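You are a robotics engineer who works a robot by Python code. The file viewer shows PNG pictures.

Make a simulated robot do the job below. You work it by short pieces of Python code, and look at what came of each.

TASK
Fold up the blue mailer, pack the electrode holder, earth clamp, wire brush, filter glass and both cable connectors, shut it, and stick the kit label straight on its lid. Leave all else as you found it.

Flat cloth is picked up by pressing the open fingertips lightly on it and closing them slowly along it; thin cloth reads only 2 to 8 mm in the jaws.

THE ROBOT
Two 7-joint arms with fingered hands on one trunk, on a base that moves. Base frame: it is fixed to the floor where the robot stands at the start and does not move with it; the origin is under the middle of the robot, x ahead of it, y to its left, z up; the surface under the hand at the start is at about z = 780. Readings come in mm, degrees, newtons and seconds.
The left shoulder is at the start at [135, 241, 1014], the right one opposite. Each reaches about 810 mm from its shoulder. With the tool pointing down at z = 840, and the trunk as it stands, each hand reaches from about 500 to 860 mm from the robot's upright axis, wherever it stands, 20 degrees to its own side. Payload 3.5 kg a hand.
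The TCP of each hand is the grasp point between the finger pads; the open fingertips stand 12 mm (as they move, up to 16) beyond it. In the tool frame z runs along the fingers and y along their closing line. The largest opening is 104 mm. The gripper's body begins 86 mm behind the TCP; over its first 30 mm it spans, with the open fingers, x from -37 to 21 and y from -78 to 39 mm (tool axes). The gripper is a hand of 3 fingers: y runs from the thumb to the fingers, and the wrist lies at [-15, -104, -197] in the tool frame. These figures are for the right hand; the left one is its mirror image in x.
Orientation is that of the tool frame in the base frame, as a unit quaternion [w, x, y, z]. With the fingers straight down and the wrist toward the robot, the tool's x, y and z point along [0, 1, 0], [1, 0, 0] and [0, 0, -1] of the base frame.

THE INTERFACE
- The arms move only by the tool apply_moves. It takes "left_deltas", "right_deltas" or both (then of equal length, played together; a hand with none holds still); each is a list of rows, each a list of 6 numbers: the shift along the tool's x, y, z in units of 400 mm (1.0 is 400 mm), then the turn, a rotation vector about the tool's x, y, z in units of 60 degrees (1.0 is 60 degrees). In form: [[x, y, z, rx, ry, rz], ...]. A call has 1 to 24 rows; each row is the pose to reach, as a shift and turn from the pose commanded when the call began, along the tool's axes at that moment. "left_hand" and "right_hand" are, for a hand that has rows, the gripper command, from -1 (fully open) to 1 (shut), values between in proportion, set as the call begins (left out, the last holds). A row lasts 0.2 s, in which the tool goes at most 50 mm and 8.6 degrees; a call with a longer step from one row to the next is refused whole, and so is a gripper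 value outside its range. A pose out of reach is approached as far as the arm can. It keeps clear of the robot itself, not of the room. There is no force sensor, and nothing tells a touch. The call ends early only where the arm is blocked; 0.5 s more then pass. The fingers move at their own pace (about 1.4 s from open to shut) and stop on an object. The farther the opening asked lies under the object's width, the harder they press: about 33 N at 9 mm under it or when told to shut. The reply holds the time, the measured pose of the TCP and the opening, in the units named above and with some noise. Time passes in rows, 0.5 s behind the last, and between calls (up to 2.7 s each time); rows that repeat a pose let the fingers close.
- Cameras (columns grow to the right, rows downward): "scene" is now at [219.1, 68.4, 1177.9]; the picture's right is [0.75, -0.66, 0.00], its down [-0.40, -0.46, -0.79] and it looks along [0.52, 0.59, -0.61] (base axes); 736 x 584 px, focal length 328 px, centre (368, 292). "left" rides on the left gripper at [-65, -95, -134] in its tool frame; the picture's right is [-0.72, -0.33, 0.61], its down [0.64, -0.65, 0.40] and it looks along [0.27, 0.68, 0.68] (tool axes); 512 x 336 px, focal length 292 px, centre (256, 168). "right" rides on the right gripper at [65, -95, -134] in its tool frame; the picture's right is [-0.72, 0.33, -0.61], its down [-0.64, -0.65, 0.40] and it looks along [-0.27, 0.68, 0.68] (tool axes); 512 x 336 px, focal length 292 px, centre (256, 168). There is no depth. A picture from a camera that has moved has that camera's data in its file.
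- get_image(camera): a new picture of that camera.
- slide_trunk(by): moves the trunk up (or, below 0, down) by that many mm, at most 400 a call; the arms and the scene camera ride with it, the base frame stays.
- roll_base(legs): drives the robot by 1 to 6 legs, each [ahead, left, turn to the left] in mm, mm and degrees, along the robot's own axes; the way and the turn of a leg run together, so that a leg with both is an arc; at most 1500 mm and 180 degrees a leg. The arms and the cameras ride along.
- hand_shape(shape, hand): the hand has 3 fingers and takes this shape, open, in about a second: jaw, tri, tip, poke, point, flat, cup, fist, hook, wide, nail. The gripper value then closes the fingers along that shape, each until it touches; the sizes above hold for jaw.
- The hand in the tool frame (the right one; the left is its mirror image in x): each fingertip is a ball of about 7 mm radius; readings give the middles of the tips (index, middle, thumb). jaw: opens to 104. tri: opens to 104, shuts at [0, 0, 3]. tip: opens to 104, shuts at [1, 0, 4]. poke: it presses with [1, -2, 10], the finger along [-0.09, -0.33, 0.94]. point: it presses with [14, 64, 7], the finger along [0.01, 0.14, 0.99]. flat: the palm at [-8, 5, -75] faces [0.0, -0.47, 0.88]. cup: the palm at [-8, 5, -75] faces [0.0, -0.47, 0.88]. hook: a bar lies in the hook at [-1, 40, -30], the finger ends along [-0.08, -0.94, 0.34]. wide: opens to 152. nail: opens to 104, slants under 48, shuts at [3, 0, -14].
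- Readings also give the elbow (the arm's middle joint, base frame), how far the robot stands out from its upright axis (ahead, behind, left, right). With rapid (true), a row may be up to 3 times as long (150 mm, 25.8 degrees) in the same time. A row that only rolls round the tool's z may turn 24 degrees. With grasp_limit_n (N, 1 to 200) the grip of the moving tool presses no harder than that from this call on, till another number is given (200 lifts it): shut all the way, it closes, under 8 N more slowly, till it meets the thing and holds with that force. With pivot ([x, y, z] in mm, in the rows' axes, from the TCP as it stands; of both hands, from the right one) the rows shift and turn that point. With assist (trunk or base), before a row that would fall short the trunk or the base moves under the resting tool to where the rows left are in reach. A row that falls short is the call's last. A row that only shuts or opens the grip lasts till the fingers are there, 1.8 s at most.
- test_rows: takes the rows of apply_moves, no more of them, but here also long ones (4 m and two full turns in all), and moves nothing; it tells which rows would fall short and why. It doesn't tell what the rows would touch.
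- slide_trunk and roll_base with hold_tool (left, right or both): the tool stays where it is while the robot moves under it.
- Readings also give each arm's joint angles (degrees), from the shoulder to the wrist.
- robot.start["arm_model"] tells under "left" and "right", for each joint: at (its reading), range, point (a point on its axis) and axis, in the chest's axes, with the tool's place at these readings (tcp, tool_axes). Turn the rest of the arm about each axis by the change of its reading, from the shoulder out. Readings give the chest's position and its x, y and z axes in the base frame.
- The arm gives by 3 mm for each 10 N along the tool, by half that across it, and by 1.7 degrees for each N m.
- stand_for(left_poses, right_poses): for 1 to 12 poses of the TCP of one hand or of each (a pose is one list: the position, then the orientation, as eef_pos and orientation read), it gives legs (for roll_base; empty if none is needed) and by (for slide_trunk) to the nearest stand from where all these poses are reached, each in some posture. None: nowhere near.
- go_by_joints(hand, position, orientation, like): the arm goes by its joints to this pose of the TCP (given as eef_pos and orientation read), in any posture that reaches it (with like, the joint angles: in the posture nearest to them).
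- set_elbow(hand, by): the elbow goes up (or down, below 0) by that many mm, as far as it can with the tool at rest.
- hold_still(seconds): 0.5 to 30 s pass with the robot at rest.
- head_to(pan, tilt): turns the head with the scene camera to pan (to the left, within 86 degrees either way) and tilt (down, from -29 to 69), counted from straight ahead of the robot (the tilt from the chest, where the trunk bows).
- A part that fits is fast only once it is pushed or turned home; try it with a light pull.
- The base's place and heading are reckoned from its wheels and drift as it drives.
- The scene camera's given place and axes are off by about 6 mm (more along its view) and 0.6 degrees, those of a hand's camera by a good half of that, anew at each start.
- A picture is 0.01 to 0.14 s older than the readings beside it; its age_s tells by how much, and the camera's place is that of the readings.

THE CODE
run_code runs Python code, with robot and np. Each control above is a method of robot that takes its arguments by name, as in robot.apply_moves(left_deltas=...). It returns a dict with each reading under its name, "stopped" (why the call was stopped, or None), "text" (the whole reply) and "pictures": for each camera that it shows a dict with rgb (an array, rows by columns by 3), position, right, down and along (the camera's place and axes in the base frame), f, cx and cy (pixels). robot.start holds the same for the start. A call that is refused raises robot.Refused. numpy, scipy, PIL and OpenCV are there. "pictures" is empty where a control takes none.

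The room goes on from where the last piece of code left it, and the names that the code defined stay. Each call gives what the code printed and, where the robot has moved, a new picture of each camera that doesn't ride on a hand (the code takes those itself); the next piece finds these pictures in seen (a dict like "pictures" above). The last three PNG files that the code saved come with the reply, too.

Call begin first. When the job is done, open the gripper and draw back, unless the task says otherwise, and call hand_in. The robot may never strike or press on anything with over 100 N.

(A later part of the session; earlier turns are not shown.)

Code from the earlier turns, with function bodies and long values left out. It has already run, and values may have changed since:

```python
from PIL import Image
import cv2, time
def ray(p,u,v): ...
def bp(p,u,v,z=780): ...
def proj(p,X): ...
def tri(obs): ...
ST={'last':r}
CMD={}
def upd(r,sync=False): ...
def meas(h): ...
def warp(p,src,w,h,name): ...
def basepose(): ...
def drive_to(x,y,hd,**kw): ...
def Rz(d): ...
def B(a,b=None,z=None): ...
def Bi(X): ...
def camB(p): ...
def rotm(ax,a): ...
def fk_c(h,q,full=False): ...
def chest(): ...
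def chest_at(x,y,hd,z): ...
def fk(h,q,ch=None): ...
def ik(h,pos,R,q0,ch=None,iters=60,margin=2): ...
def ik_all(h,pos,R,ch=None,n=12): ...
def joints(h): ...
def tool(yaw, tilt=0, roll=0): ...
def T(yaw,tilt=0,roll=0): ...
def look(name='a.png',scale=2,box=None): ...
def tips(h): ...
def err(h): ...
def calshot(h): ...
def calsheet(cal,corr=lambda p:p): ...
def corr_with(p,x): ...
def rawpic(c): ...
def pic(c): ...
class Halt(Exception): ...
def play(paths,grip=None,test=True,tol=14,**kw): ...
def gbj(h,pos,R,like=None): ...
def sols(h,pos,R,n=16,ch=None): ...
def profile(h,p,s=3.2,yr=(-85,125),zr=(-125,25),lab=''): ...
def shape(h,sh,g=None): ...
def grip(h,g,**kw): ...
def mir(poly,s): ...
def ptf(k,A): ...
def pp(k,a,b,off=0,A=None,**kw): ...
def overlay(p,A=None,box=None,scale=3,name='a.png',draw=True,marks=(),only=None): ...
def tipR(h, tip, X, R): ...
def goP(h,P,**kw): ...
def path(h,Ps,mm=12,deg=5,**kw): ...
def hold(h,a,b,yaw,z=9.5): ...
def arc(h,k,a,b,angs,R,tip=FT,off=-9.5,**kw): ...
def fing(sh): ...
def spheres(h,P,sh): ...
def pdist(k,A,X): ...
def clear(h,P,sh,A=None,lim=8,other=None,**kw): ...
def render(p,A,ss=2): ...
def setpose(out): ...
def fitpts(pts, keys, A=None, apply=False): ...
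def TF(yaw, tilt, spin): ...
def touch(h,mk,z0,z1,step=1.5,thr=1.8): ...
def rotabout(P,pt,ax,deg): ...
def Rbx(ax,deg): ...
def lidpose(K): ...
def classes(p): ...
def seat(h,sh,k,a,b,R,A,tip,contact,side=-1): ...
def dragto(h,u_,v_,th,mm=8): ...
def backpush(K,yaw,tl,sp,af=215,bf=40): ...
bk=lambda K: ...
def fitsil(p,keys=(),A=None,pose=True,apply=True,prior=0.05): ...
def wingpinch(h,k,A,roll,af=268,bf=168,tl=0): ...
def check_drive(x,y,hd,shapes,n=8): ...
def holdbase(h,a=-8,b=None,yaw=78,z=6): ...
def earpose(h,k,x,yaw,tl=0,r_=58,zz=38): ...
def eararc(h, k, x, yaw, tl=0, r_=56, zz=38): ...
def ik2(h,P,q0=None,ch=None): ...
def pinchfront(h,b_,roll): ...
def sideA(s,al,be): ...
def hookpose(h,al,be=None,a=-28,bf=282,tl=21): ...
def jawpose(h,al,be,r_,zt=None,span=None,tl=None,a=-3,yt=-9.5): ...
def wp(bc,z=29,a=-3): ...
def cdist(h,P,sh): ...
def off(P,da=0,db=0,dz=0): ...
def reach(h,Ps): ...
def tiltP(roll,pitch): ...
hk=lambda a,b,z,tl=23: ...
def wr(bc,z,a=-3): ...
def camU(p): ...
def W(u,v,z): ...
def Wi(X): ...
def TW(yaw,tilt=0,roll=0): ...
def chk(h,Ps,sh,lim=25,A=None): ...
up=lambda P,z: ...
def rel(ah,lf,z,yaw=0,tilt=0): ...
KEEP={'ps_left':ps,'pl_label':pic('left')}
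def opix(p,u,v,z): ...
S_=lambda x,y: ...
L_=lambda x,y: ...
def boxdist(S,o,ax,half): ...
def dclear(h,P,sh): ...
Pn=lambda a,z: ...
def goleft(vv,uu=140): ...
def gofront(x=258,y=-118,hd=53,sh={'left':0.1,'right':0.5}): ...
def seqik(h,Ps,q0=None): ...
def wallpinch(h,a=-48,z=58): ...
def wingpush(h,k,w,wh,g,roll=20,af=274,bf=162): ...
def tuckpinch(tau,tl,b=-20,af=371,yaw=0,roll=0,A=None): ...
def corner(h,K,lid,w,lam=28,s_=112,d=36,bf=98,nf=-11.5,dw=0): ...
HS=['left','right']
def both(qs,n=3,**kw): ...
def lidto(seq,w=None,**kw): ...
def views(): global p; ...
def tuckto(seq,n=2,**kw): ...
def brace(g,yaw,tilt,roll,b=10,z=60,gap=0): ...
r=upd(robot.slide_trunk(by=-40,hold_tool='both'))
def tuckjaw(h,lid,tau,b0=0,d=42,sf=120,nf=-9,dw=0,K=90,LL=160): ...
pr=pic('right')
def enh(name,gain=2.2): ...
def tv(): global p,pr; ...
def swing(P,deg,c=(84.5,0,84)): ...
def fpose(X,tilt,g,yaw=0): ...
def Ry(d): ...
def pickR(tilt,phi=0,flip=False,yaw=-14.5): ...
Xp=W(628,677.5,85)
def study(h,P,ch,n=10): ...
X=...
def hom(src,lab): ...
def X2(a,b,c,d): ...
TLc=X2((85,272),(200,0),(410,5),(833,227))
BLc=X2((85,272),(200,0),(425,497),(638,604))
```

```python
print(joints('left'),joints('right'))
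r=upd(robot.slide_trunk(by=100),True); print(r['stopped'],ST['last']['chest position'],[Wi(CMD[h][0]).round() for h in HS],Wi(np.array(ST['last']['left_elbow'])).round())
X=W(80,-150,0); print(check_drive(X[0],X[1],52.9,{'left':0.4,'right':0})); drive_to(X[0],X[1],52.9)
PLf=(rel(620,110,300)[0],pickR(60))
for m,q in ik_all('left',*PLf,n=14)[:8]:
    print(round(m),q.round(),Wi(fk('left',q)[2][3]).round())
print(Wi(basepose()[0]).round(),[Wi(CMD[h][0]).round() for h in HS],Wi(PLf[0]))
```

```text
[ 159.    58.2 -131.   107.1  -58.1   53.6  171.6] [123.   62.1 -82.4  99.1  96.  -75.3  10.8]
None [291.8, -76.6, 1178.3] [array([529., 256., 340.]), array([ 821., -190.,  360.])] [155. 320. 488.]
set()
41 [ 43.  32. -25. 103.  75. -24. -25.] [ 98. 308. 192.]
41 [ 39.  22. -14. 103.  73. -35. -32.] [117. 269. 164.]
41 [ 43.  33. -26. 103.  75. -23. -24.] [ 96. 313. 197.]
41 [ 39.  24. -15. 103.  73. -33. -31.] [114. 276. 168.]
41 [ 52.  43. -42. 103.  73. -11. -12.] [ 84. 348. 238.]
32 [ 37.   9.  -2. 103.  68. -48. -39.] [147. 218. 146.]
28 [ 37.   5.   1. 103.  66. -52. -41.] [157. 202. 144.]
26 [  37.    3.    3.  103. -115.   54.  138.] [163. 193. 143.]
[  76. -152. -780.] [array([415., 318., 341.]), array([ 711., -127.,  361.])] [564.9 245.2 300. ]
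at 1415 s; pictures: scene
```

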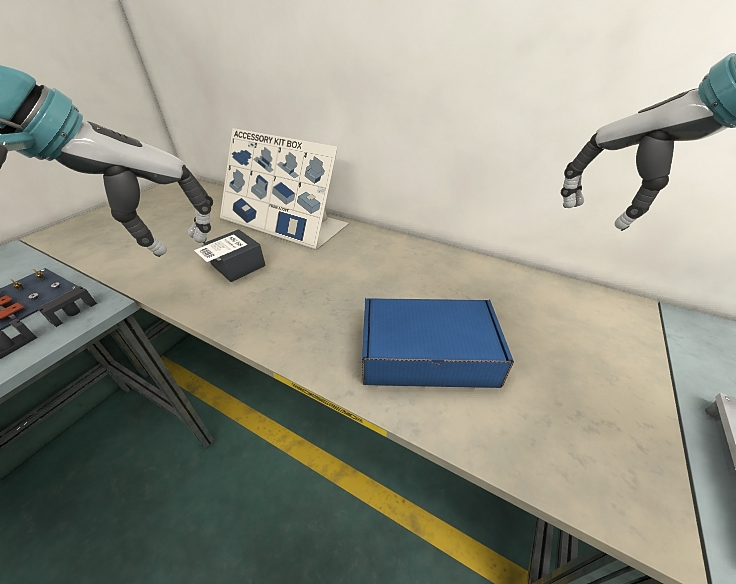

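```python
Prel=(rel(687,106,85)[0],pickR(60))
for m,q in ik_all('left',*Prel,n=20)[:12]:
    print(round(m),q.round(),Wi(fk('left',q)[2][3]).round())
print('lay')
for back in (0,60,120):
    ch=chest_at(256-back*np.cos(0.923),-117.2-back*np.sin(0.923),52.9,1178)
    print(back,[ (m,q,e) for m,q,e,w in study('left',(B(-46,-20,100),T(0,60)),ch)])
```

```text
47 [ 59.  26. -74.  49.  30.  37.  31.] [168. 296. 220.]
47 [ 56.  25. -65.  49.  19.  35.  36.] [165. 289. 209.]
40 [ 46.  17. -35.  49. -25.  36.  57.] [162. 255. 177.]
37 [ 44.  14. -25.  49. -39.  39.  63.] [165. 241. 169.]
36 [ 44.  13. -22.  49. -43.  39.  65.] [166. 236. 167.]
33 [  43.   10.  -16.   49.  128.  -41. -112.] [169. 227. 163.]
31 [  42.    8.  -10.   49.  121.  -44. -110.] [173. 218. 161.]
30 [  42.    7.  -10.   49.  121.  -44. -109.] [173. 217. 161.]
30 [  42.    7.   -8.   49.  118.  -45. -109.] [175. 214. 160.]
25 [  42.    2.    3.   49.  106.  -49. -106.] [184. 198. 158.]
18 [  60.   26.  -77.   49. -146.  -37. -151.] [170. 298. 223.]
15 [  66.   26.  -90.   49. -131.  -41. -157.] [178. 305. 240.]
lay
0 [(23, [52, 9, -97, 94, -55, -92, 98], [303, 153, 170]), (14, [6, -9, -42, 94, -101, -40, 86], [172, -19, 99]), (8, [1, -15, -35, 94, -112, -31, 91], [166, -56, 108])]
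60 [(19, [22, -4, -49, 84, -87, -48, 88], [180, 12, 107]), (6, [11, -17, -31, 84, -109, -30, 92], [165, -64, 112]), (6, [11, -17, -30, 84, -109, -30, 92], [165, -65, 112])]
120 [(27, [56, 4, -86, 71, -53, -72, 106], [230, 80, 189]), (27, [61, 4, -94, 71, -47, -76, 110], [243, 87, 207]), (27, [63, 4, -96, 71, -45, -77, 111], [247, 89, 211])]
at 1415 s; pictures: none, as the robot has not moved
```

```python
PLf=(rel(640,150,250)[0],pickR(60))
q,e=ik('left',*PLf,[70,40,-75,80,45,25,15]); print(q.round(),e,Wi(fk('left',q)[2][3]).round())
gbj('left',*PLf,like=q)
print(joints('left'),err('left'),Wi(np.array(ST['last']['left_elbow'])).round())
X=W(78,200,0); c=check_drive(X[0],X[1],52.9,{'left':0.4,'right':0},n=20); print(c); assert not c
drive_to(X[0],X[1],52.9)
print(Wi(basepose()[0]).round(),[Wi(CMD[h][0]).round() for h in HS],Wi(np.array(ST['last']['left_elbow'])).round())
upd(robot.head_to(pan=20,tilt=42))
p=look('a.png',2)
```

```text
[ 69.  53. -74.  93.  52.  15.  20.] 0.01242504473874183 [ 75. 378. 300.]
[ 68.3  52.6 -72.6  92.6  48.9  14.3  22.8] (array([ 0.7, -0.3, -0.9]), array([ 0.1,  0.1, -0.2])) [ 73. 378. 299.]
set()
[  80.  214. -780.] [array([571., 649., 249.]), array([714., 231., 361.])] [ 82. 740. 300.]
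at 1422 s; pictures: scene, a.png
```

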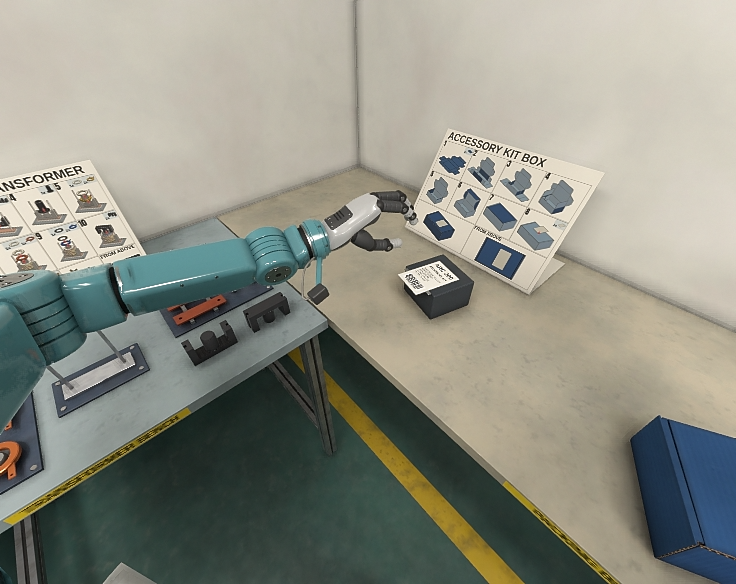

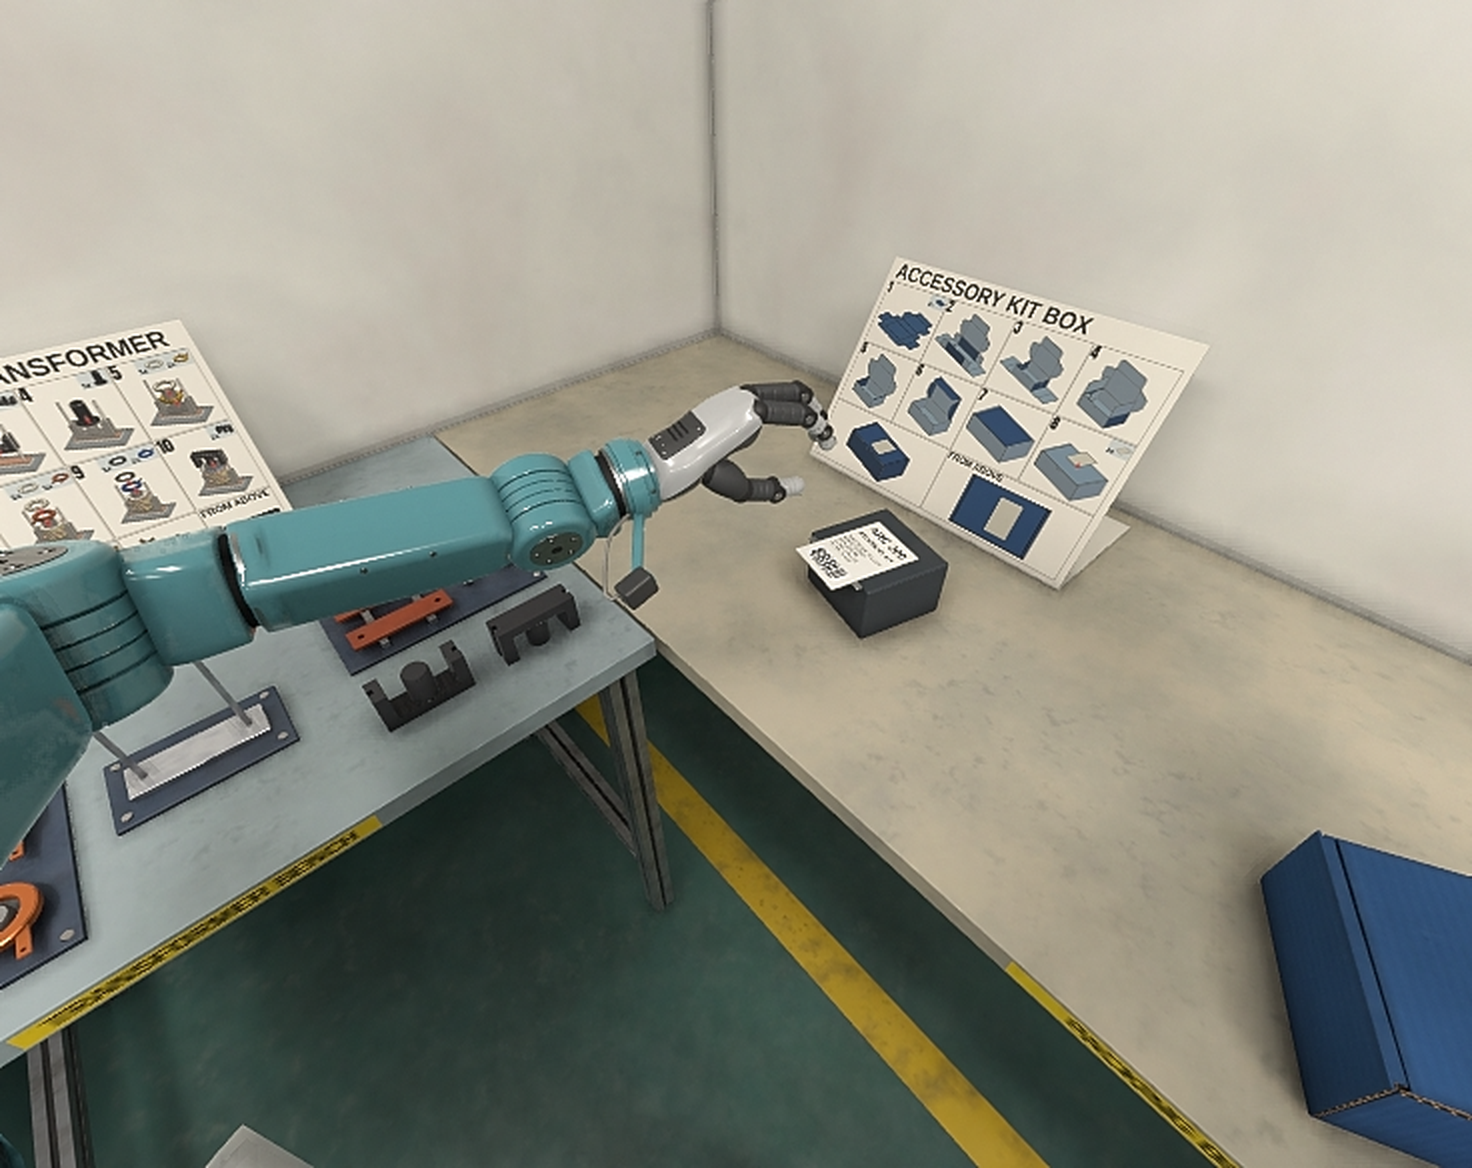

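```python
X=W(90,262,0); drive_to(X[0],X[1],52.9); print(Wi(basepose()[0]).round())
dL=Rz(23.7-14.5)@np.array([1.,0,0])
Pp=(W(628,677.5,85)-dL*90+[0,0,55],pickR(60))
print(dclear('left',Pp,0.2),dclear('left',(Xp,pickR(60)),0.4),reach('left',[Pp,(Xp,pickR(60))]))
path('left',[Pp],mm=25,grip={'left':0.3})
print(joints('left'),Wi(np.array(ST['last']['left_elbow'])).round())
upd(robot.head_to(pan=5,tilt=38))
ps=pic('scene'); pl=pic('left')
LC=np.array([W(733,685,85),W(715,613,85),W(609,644,85),W(627,716,85)])
def mark(p,pts,name,box=None,scale=3,poly=True):
    H,Wd=p['rgb'].shape[:2]; box=box or (0,0,Wd,H)
    overlay(p,box=box,scale=scale,name=name,draw=False); im=np.array(Image.open(name))
    uv_=(proj(p,np.array(pts))-box[:2]+0.5)*scale
    if poly: cv2.polylines(im,[(uv_*16).astype(np.int32)],True,(255,0,0),1,cv2.LINE_AA,4)
    else:
        for x in uv_: cv2.drawMarker(im,(int(x[0]),int(x[1])),(255,0,0),0,10)
    Image.fromarray(im).save(name)
c=proj(ps,LC.mean(0)).astype(int); mark(ps,LC,'a.png',(c[0]-70,c[1]-55,c[0]+70,c[1]+65),8); mark(pl,LC,'b.png',scale=2.5)
```

```text
[  88.  261. -780.]
disp:midT:112 label:thT:86 table:wrist:98 disp:midT:9 label:idxT:8 table:wrist:43 ok
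[ 53.7  51.5 -71.7  86.8  45.9  27.2  16.6] [ 68. 772. 253.]
at 1427 s; pictures: scene, a.png, b.png
```

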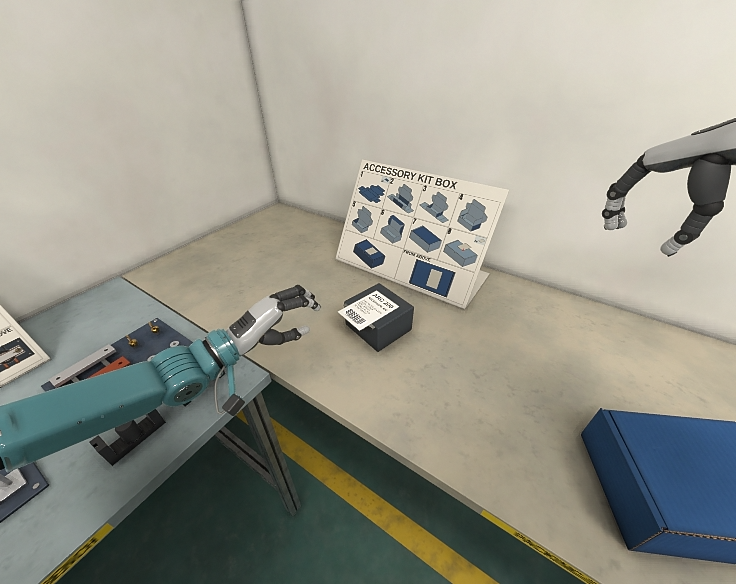

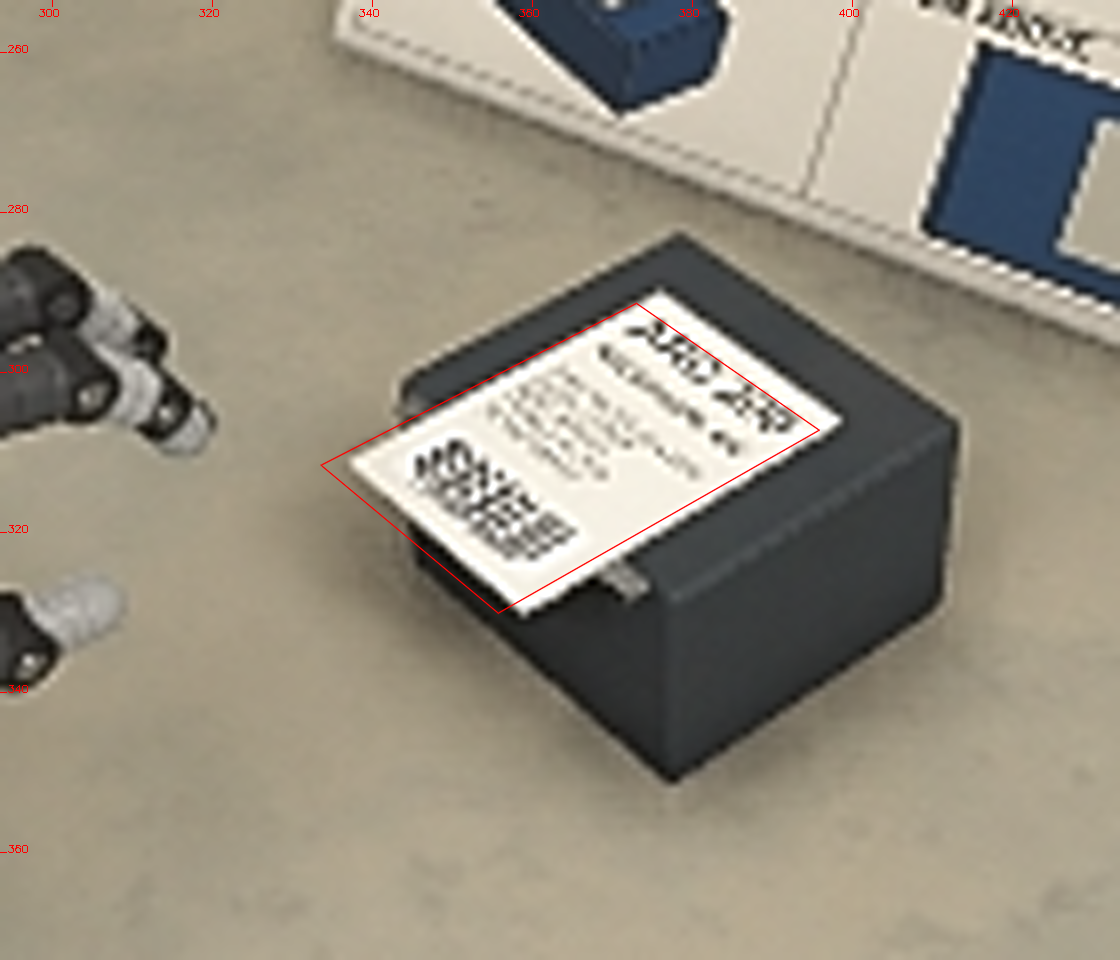

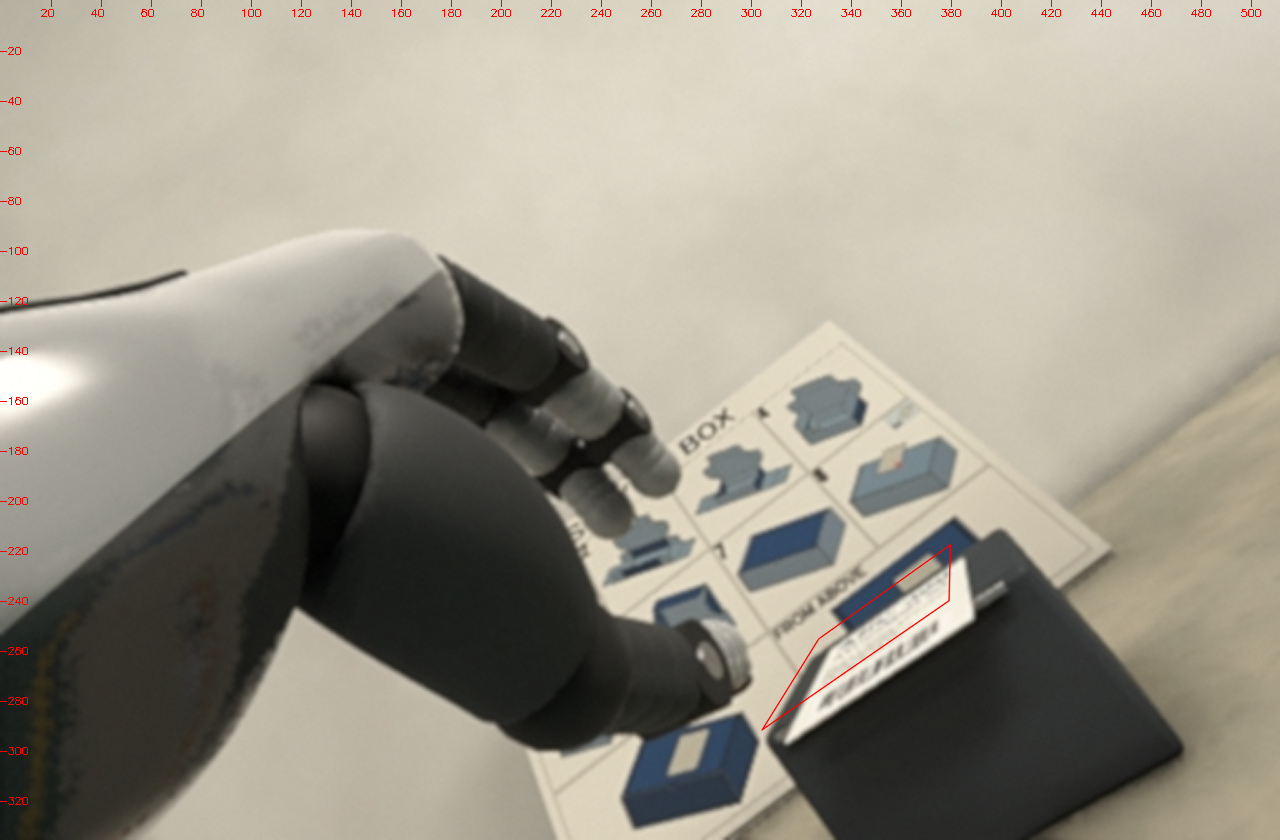

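```python
print(c[0]-70,c[1]-55)
u0,v0=c[0]-70,c[1]-55
S_px=[(660,290),(843,420),(523,617),(347,460)]; L_px=[(835,648),(963,560),(975,620),(785,746)]
LC2=[]
for (x,y),(x2,y2) in zip(S_px,L_px):
    X,res=tri([(ps,u0+x/8-.5,v0+y/8-.5),(pl,x2/2.5-.5,y2/2.5-.5)]); LC2.append(X); print(Wi(X).round(1),res)
LC2=np.array(LC2); print([np.linalg.norm(LC2[i]-LC2[(i+1)%4]).round(1) for i in range(4)])
for z in (78,81):
    Q=np.array([Wi(bp(ps,u0+x/8-.5,v0+y/8-.5,780+z)) for x,y in S_px]); print(z,Q.round(1).tolist(),[np.linalg.norm(Q[i]-Q[(i+1)%4]).round(1) for i in range(4)], np.degrees(np.arctan2(*((Q[0]+Q[1]-Q[2]-Q[3])[[1,0]]))))
overlay(pl,box=(290,200,430,320),scale=8,name='a.png',draw=False)
```

```text
294 254
[748.  684.1  77.2] [3.1 3.1]
[729.7 612.   75.9] [2.2 2.2]
[617.7 641.7  75.4] [1.6 1.6]
[639.6 716.2  75.4] [1.8 1.8]
[np.float64(74.4), np.float64(115.8), np.float64(77.6), np.float64(113.1)]
78 [[749.4, 687.3, 78.0], [729.4, 613.3, 78.0], [616.9, 642.0, 78.0], [638.3, 716.5, 78.0]] [np.float64(76.7), np.float64(116.1), np.float64(77.6), np.float64(114.8)] -14.528665286680328
81 [[746.2, 685.3, 81.0], [726.3, 611.7, 81.0], [614.5, 640.2, 81.0], [635.8, 714.3, 81.0]] [np.float64(76.2), np.float64(115.4), np.float64(77.1), np.float64(114.1)] -14.528665286680365
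at 1427 s; pictures: a.png
```

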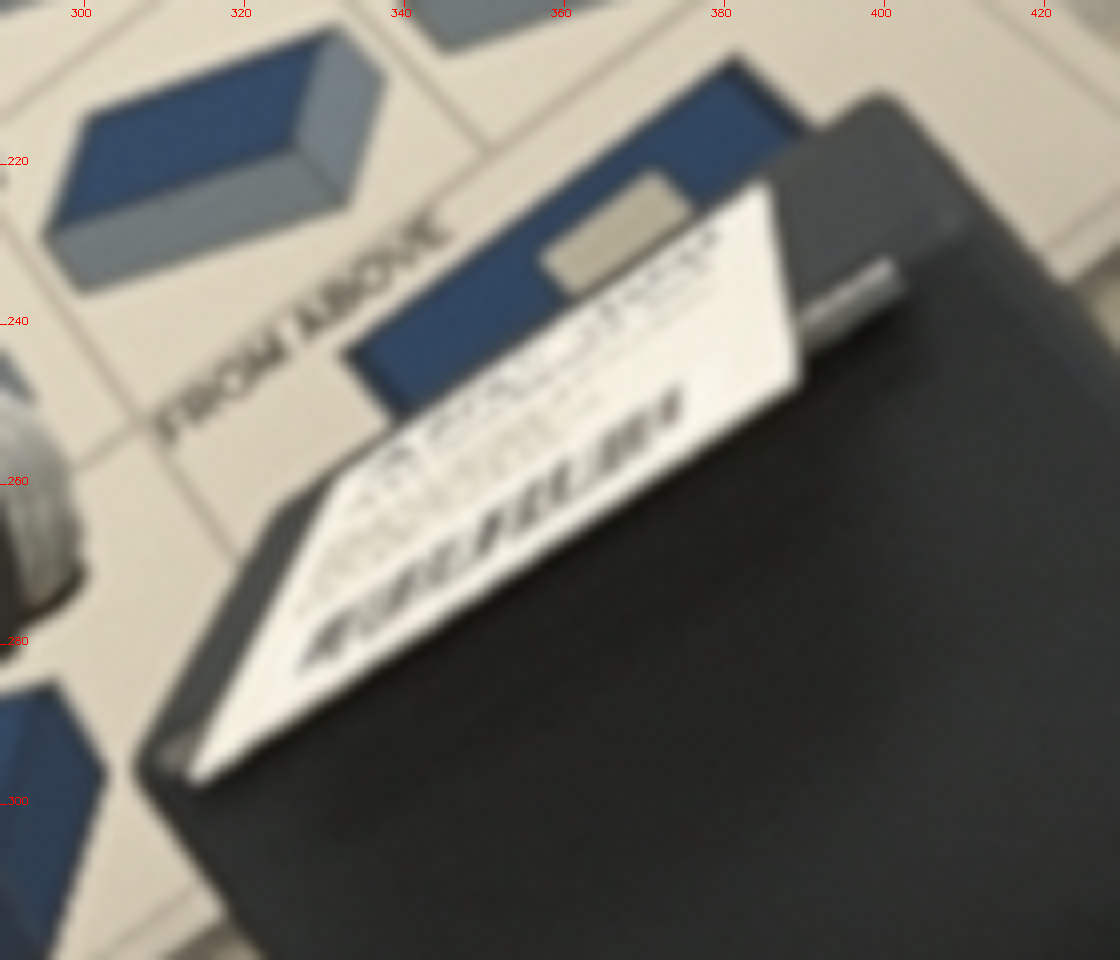

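```python
def campose(h,X,R,px,dist):
    p=pic(h); P=meas(h); Rt=P[1].T
    c=Rt@(np.array(p['position'])-P[0]); o,d=ray(p,*px); d=Rt@d; d/=np.linalg.norm(d)
    return (X-R@(c+d*dist),R)
E0=W(628.6,679,76); dL=Rz(23.7-15)@np.array([1.,0,0]); RL=pickR(62,yaw=-15)
def pin(s,z,R=None):
    R=RL if R is None else R
    return (E0+dL*s+[0,0,z]-R@np.array([1,0,3.5]),R)
PRv=campose('right',E0+dL*25,TW(62,35),(110,130),290)
print(Wi(PRv[0]).round(),Wi(PRv[0]+PRv[1]@[65,-95,-134]).round(),dclear('right',PRv,0.6),chk('right',[PRv],0.6,30),reach('right',[PRv]))
print(clear('right',PRv,0.6,other=(pin(12,4),0.5)))
```

```text
[695. 523. 128.] [565. 417. 183.] disp:idxT:63 label:idxT:83 table:thT:110 [] ok
at 1427 s; pictures: scene
```

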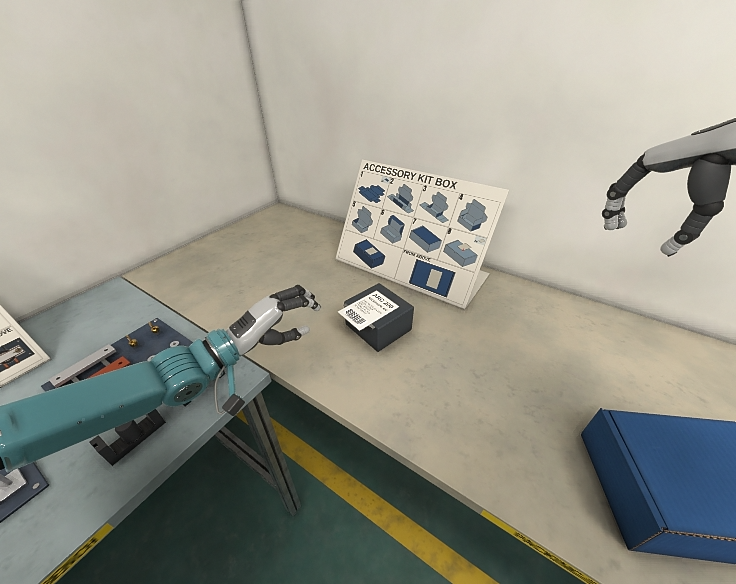

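```python
path('right',[up(PRv,260) if False else (PRv[0]+[0,0,110],PRv[1]),PRv],mm=30,deg=7,grip={'right':0.6})
path('left',[pin(-50,4),pin(-15,4)],mm=15,grip={'left':0.45})
print(err('left'),joints('left'),Wi(np.array(ST['last']['left_elbow'])).round())
def lv(sc=True):
    global ps,pl,pr
    ps=pic('scene');pl=pic('left');pr=pic('right')
    c=proj(ps,meas('left')[0]+meas('left')[1][:,2]*30).astype(int); c=np.clip(c,[90,75],[736-90,584-75])
    overlay(ps,box=(c[0]-90,c[1]-75,c[0]+90,c[1]+75),scale=6,name='a.png',draw=False)
    overlay(pl,scale=2.2,name='b.png',draw=False); overlay(pr,scale=2.2,name='c.png',draw=False)
lv()
```

```text
(array([-0. ,  0.4,  1. ]), array([ 0.2,  0.2, -0. ])) [ 57.3  31.8 -77.3  57.9  38.7  38.5  23.3] [158. 727. 221.]
at 1433 s; pictures: scene, a.png, b.png, c.png
```

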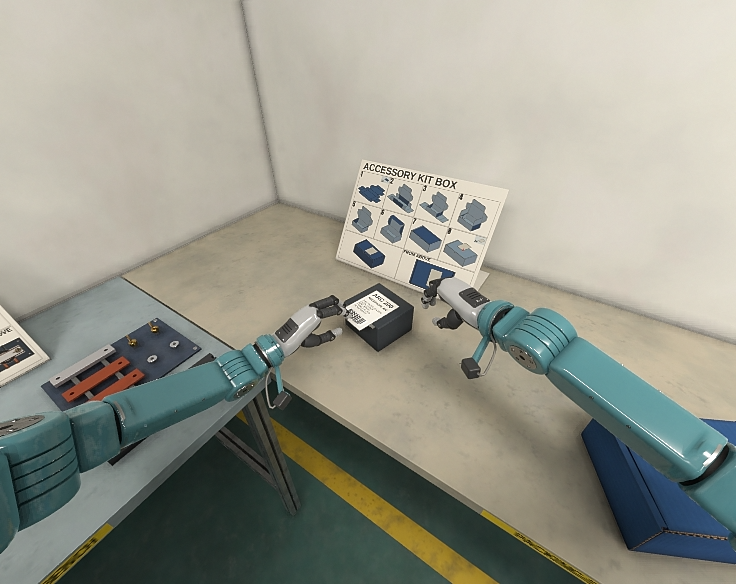

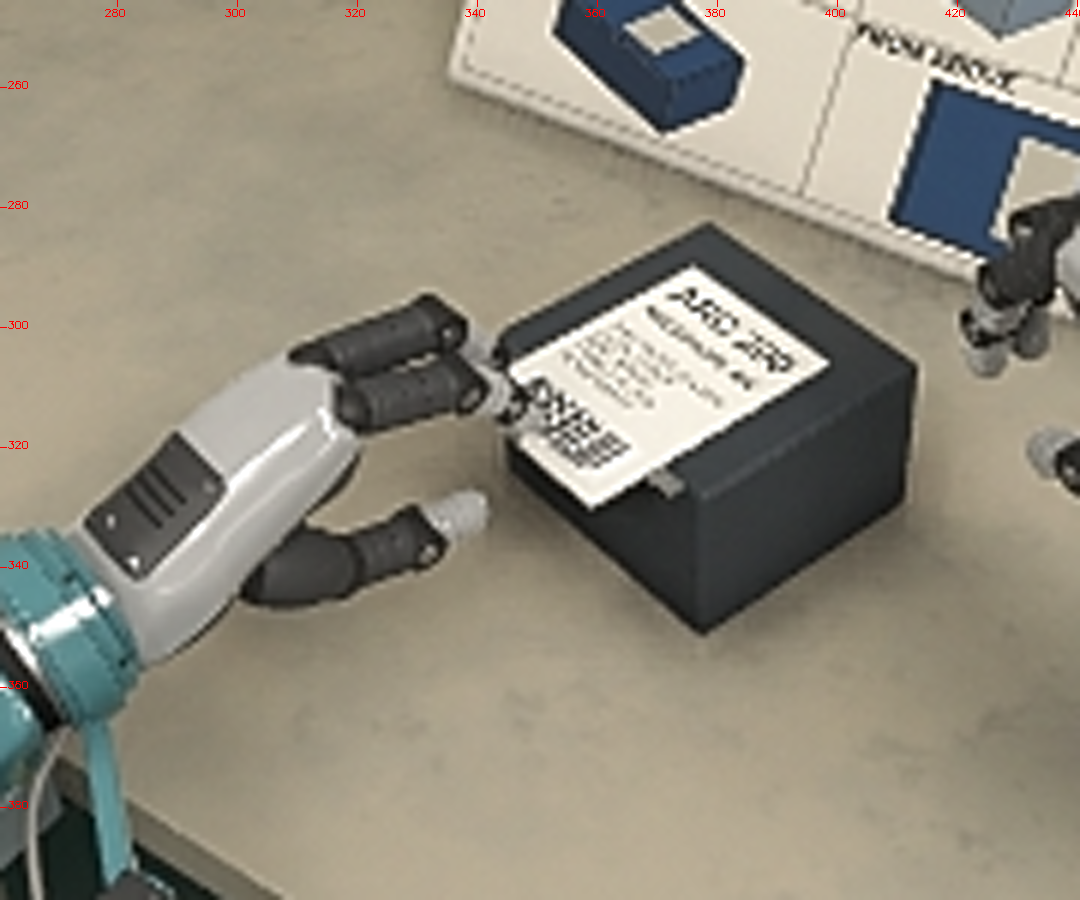

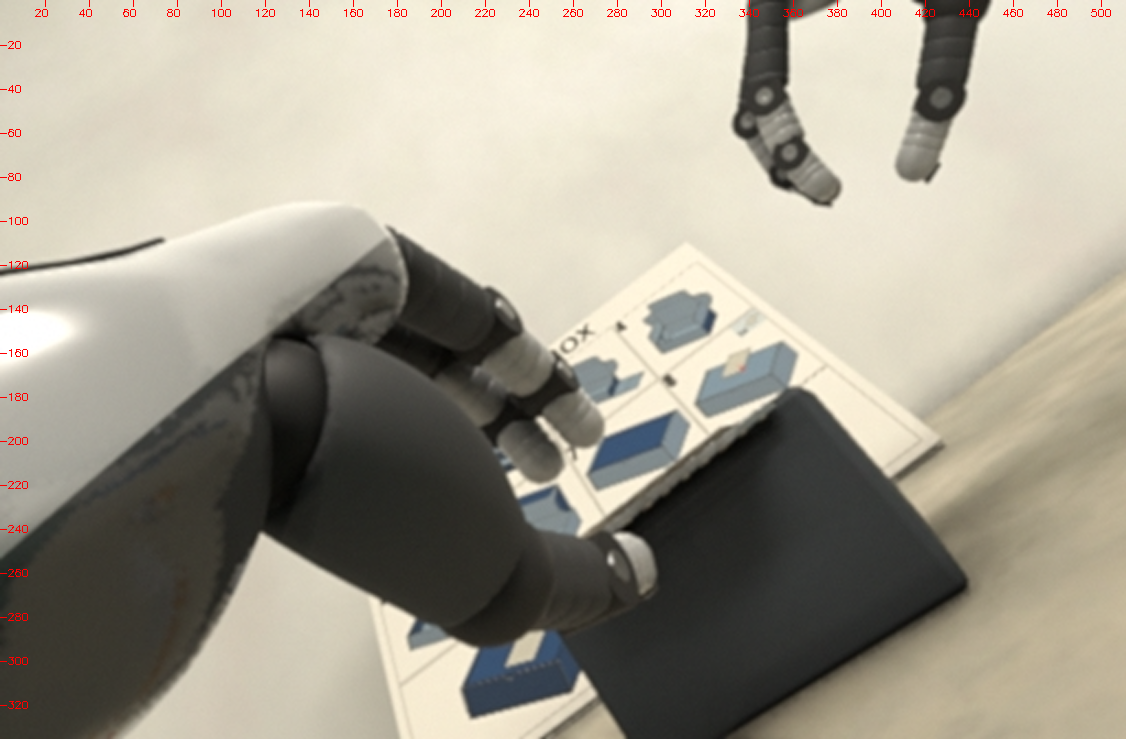

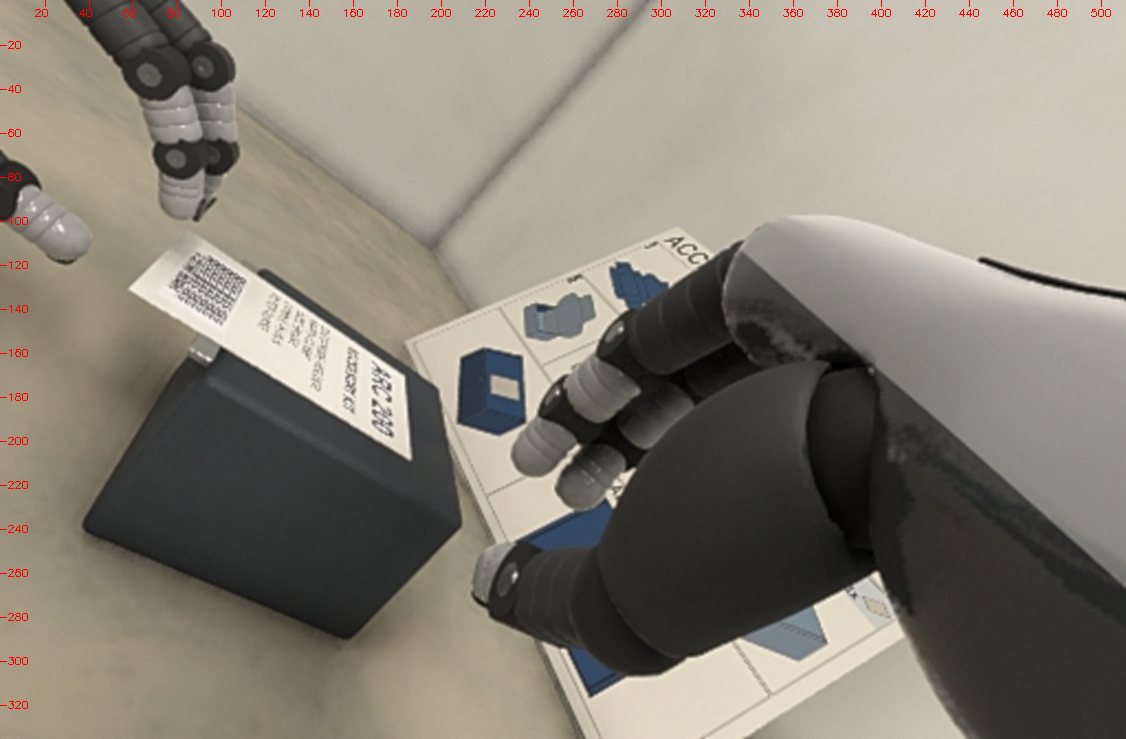

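```python
tw=np.array([B(t) for t in tips('left')]); print([Wi(t).round(1) for t in tw])
wL_=np.array([-dL[1],dL[0],0])
LC3=np.array([E0+dL*114+wL_*38,E0+dL*114-wL_*38,E0-wL_*38,E0+wL_*38])
mark(pr,np.vstack([LC3,tw]),'a.png',(0,40,230,250),5,False)
mark(ps,np.vstack([LC3,tw]),'b.png',(310,270,430,360),9,False)
mark(pl,np.vstack([LC3,tw,LC3[2]+dL*33,LC3[3]+dL*33]),'c.png',(200,140,400,300),5,False)
```

```text
[array([621.7, 674. ,  99.6]), array([626.7, 689.5,  99.8]), array([603. , 685.7,  61.5])]
at 1433 s; pictures: a.png, b.png, c.png
```

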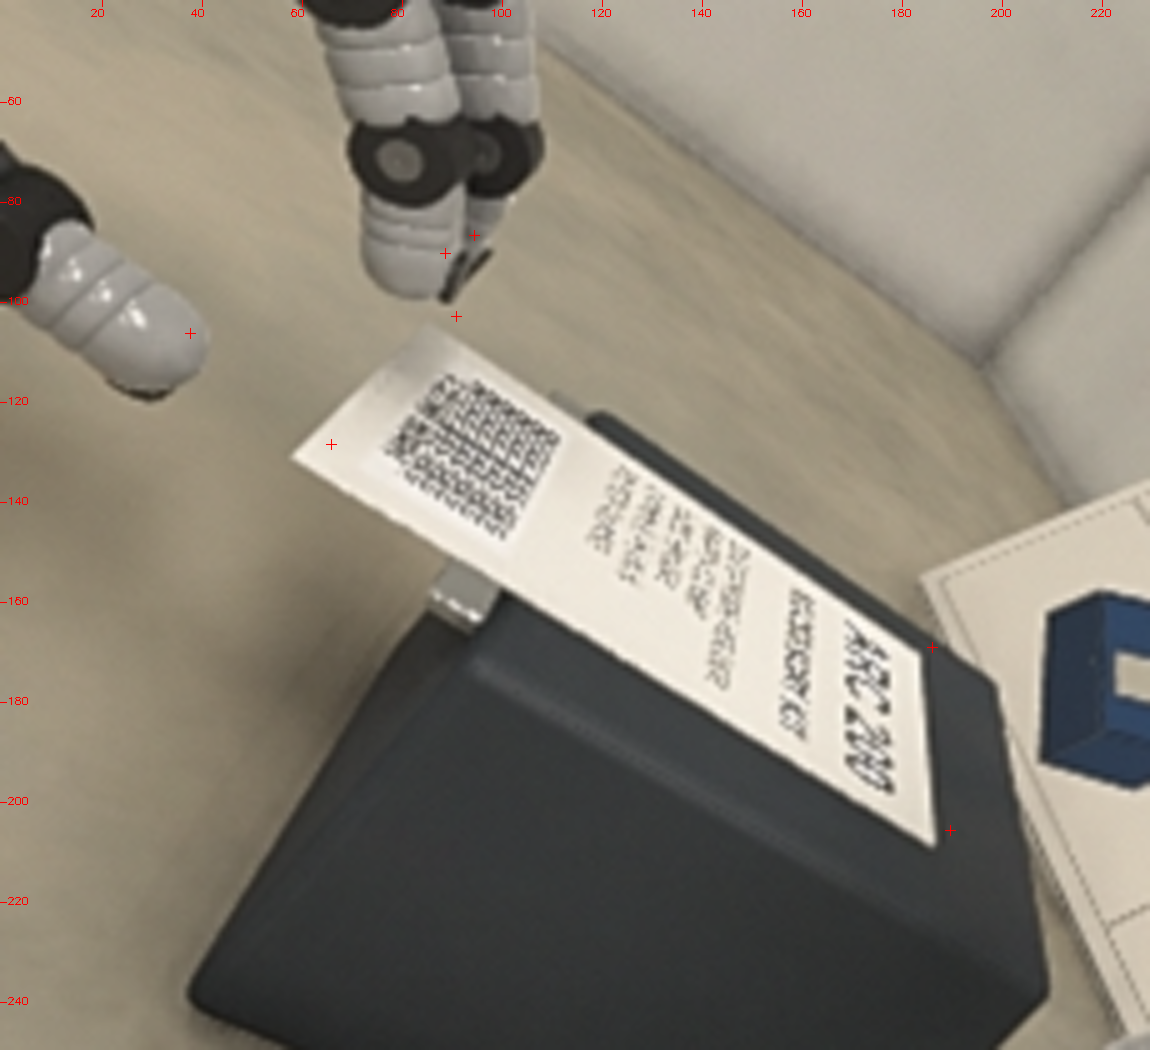

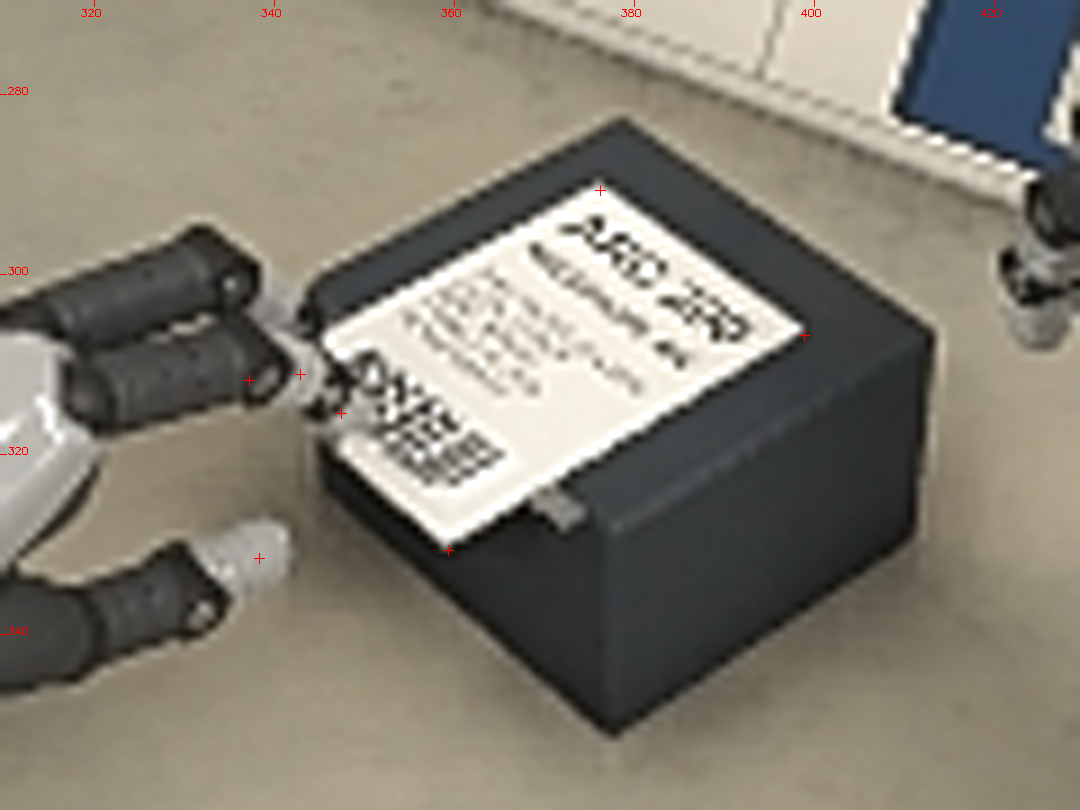

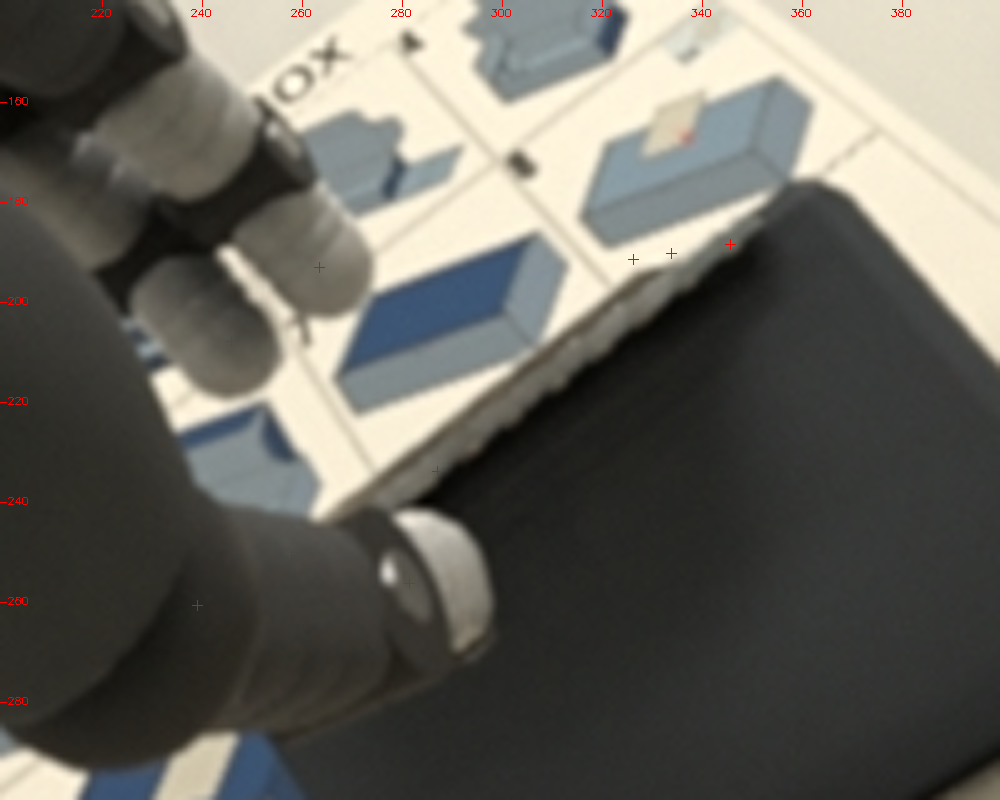

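```python
path('left',[pin(13,2)],mm=7)
grip('left',1,grasp_limit_n=7); upd(robot.hold_still(seconds=1.0))
print(ST['last']['left_gripper_width'],err('left'),[ (meas('left')[1].T@(B(t)-meas('left')[0])).round(1) for t in tips('left')])
lv()
```

```text
0.4 (array([-2.1,  0.7,  0.3]), array([ 0.1,  0. , -0.1])) [array([-4.2,  4.7,  3.4]), array([12.5,  4.7,  4. ]), array([-0.1, -9.1,  3.1])]
at 1437 s; pictures: scene, a.png, b.png, c.png
```

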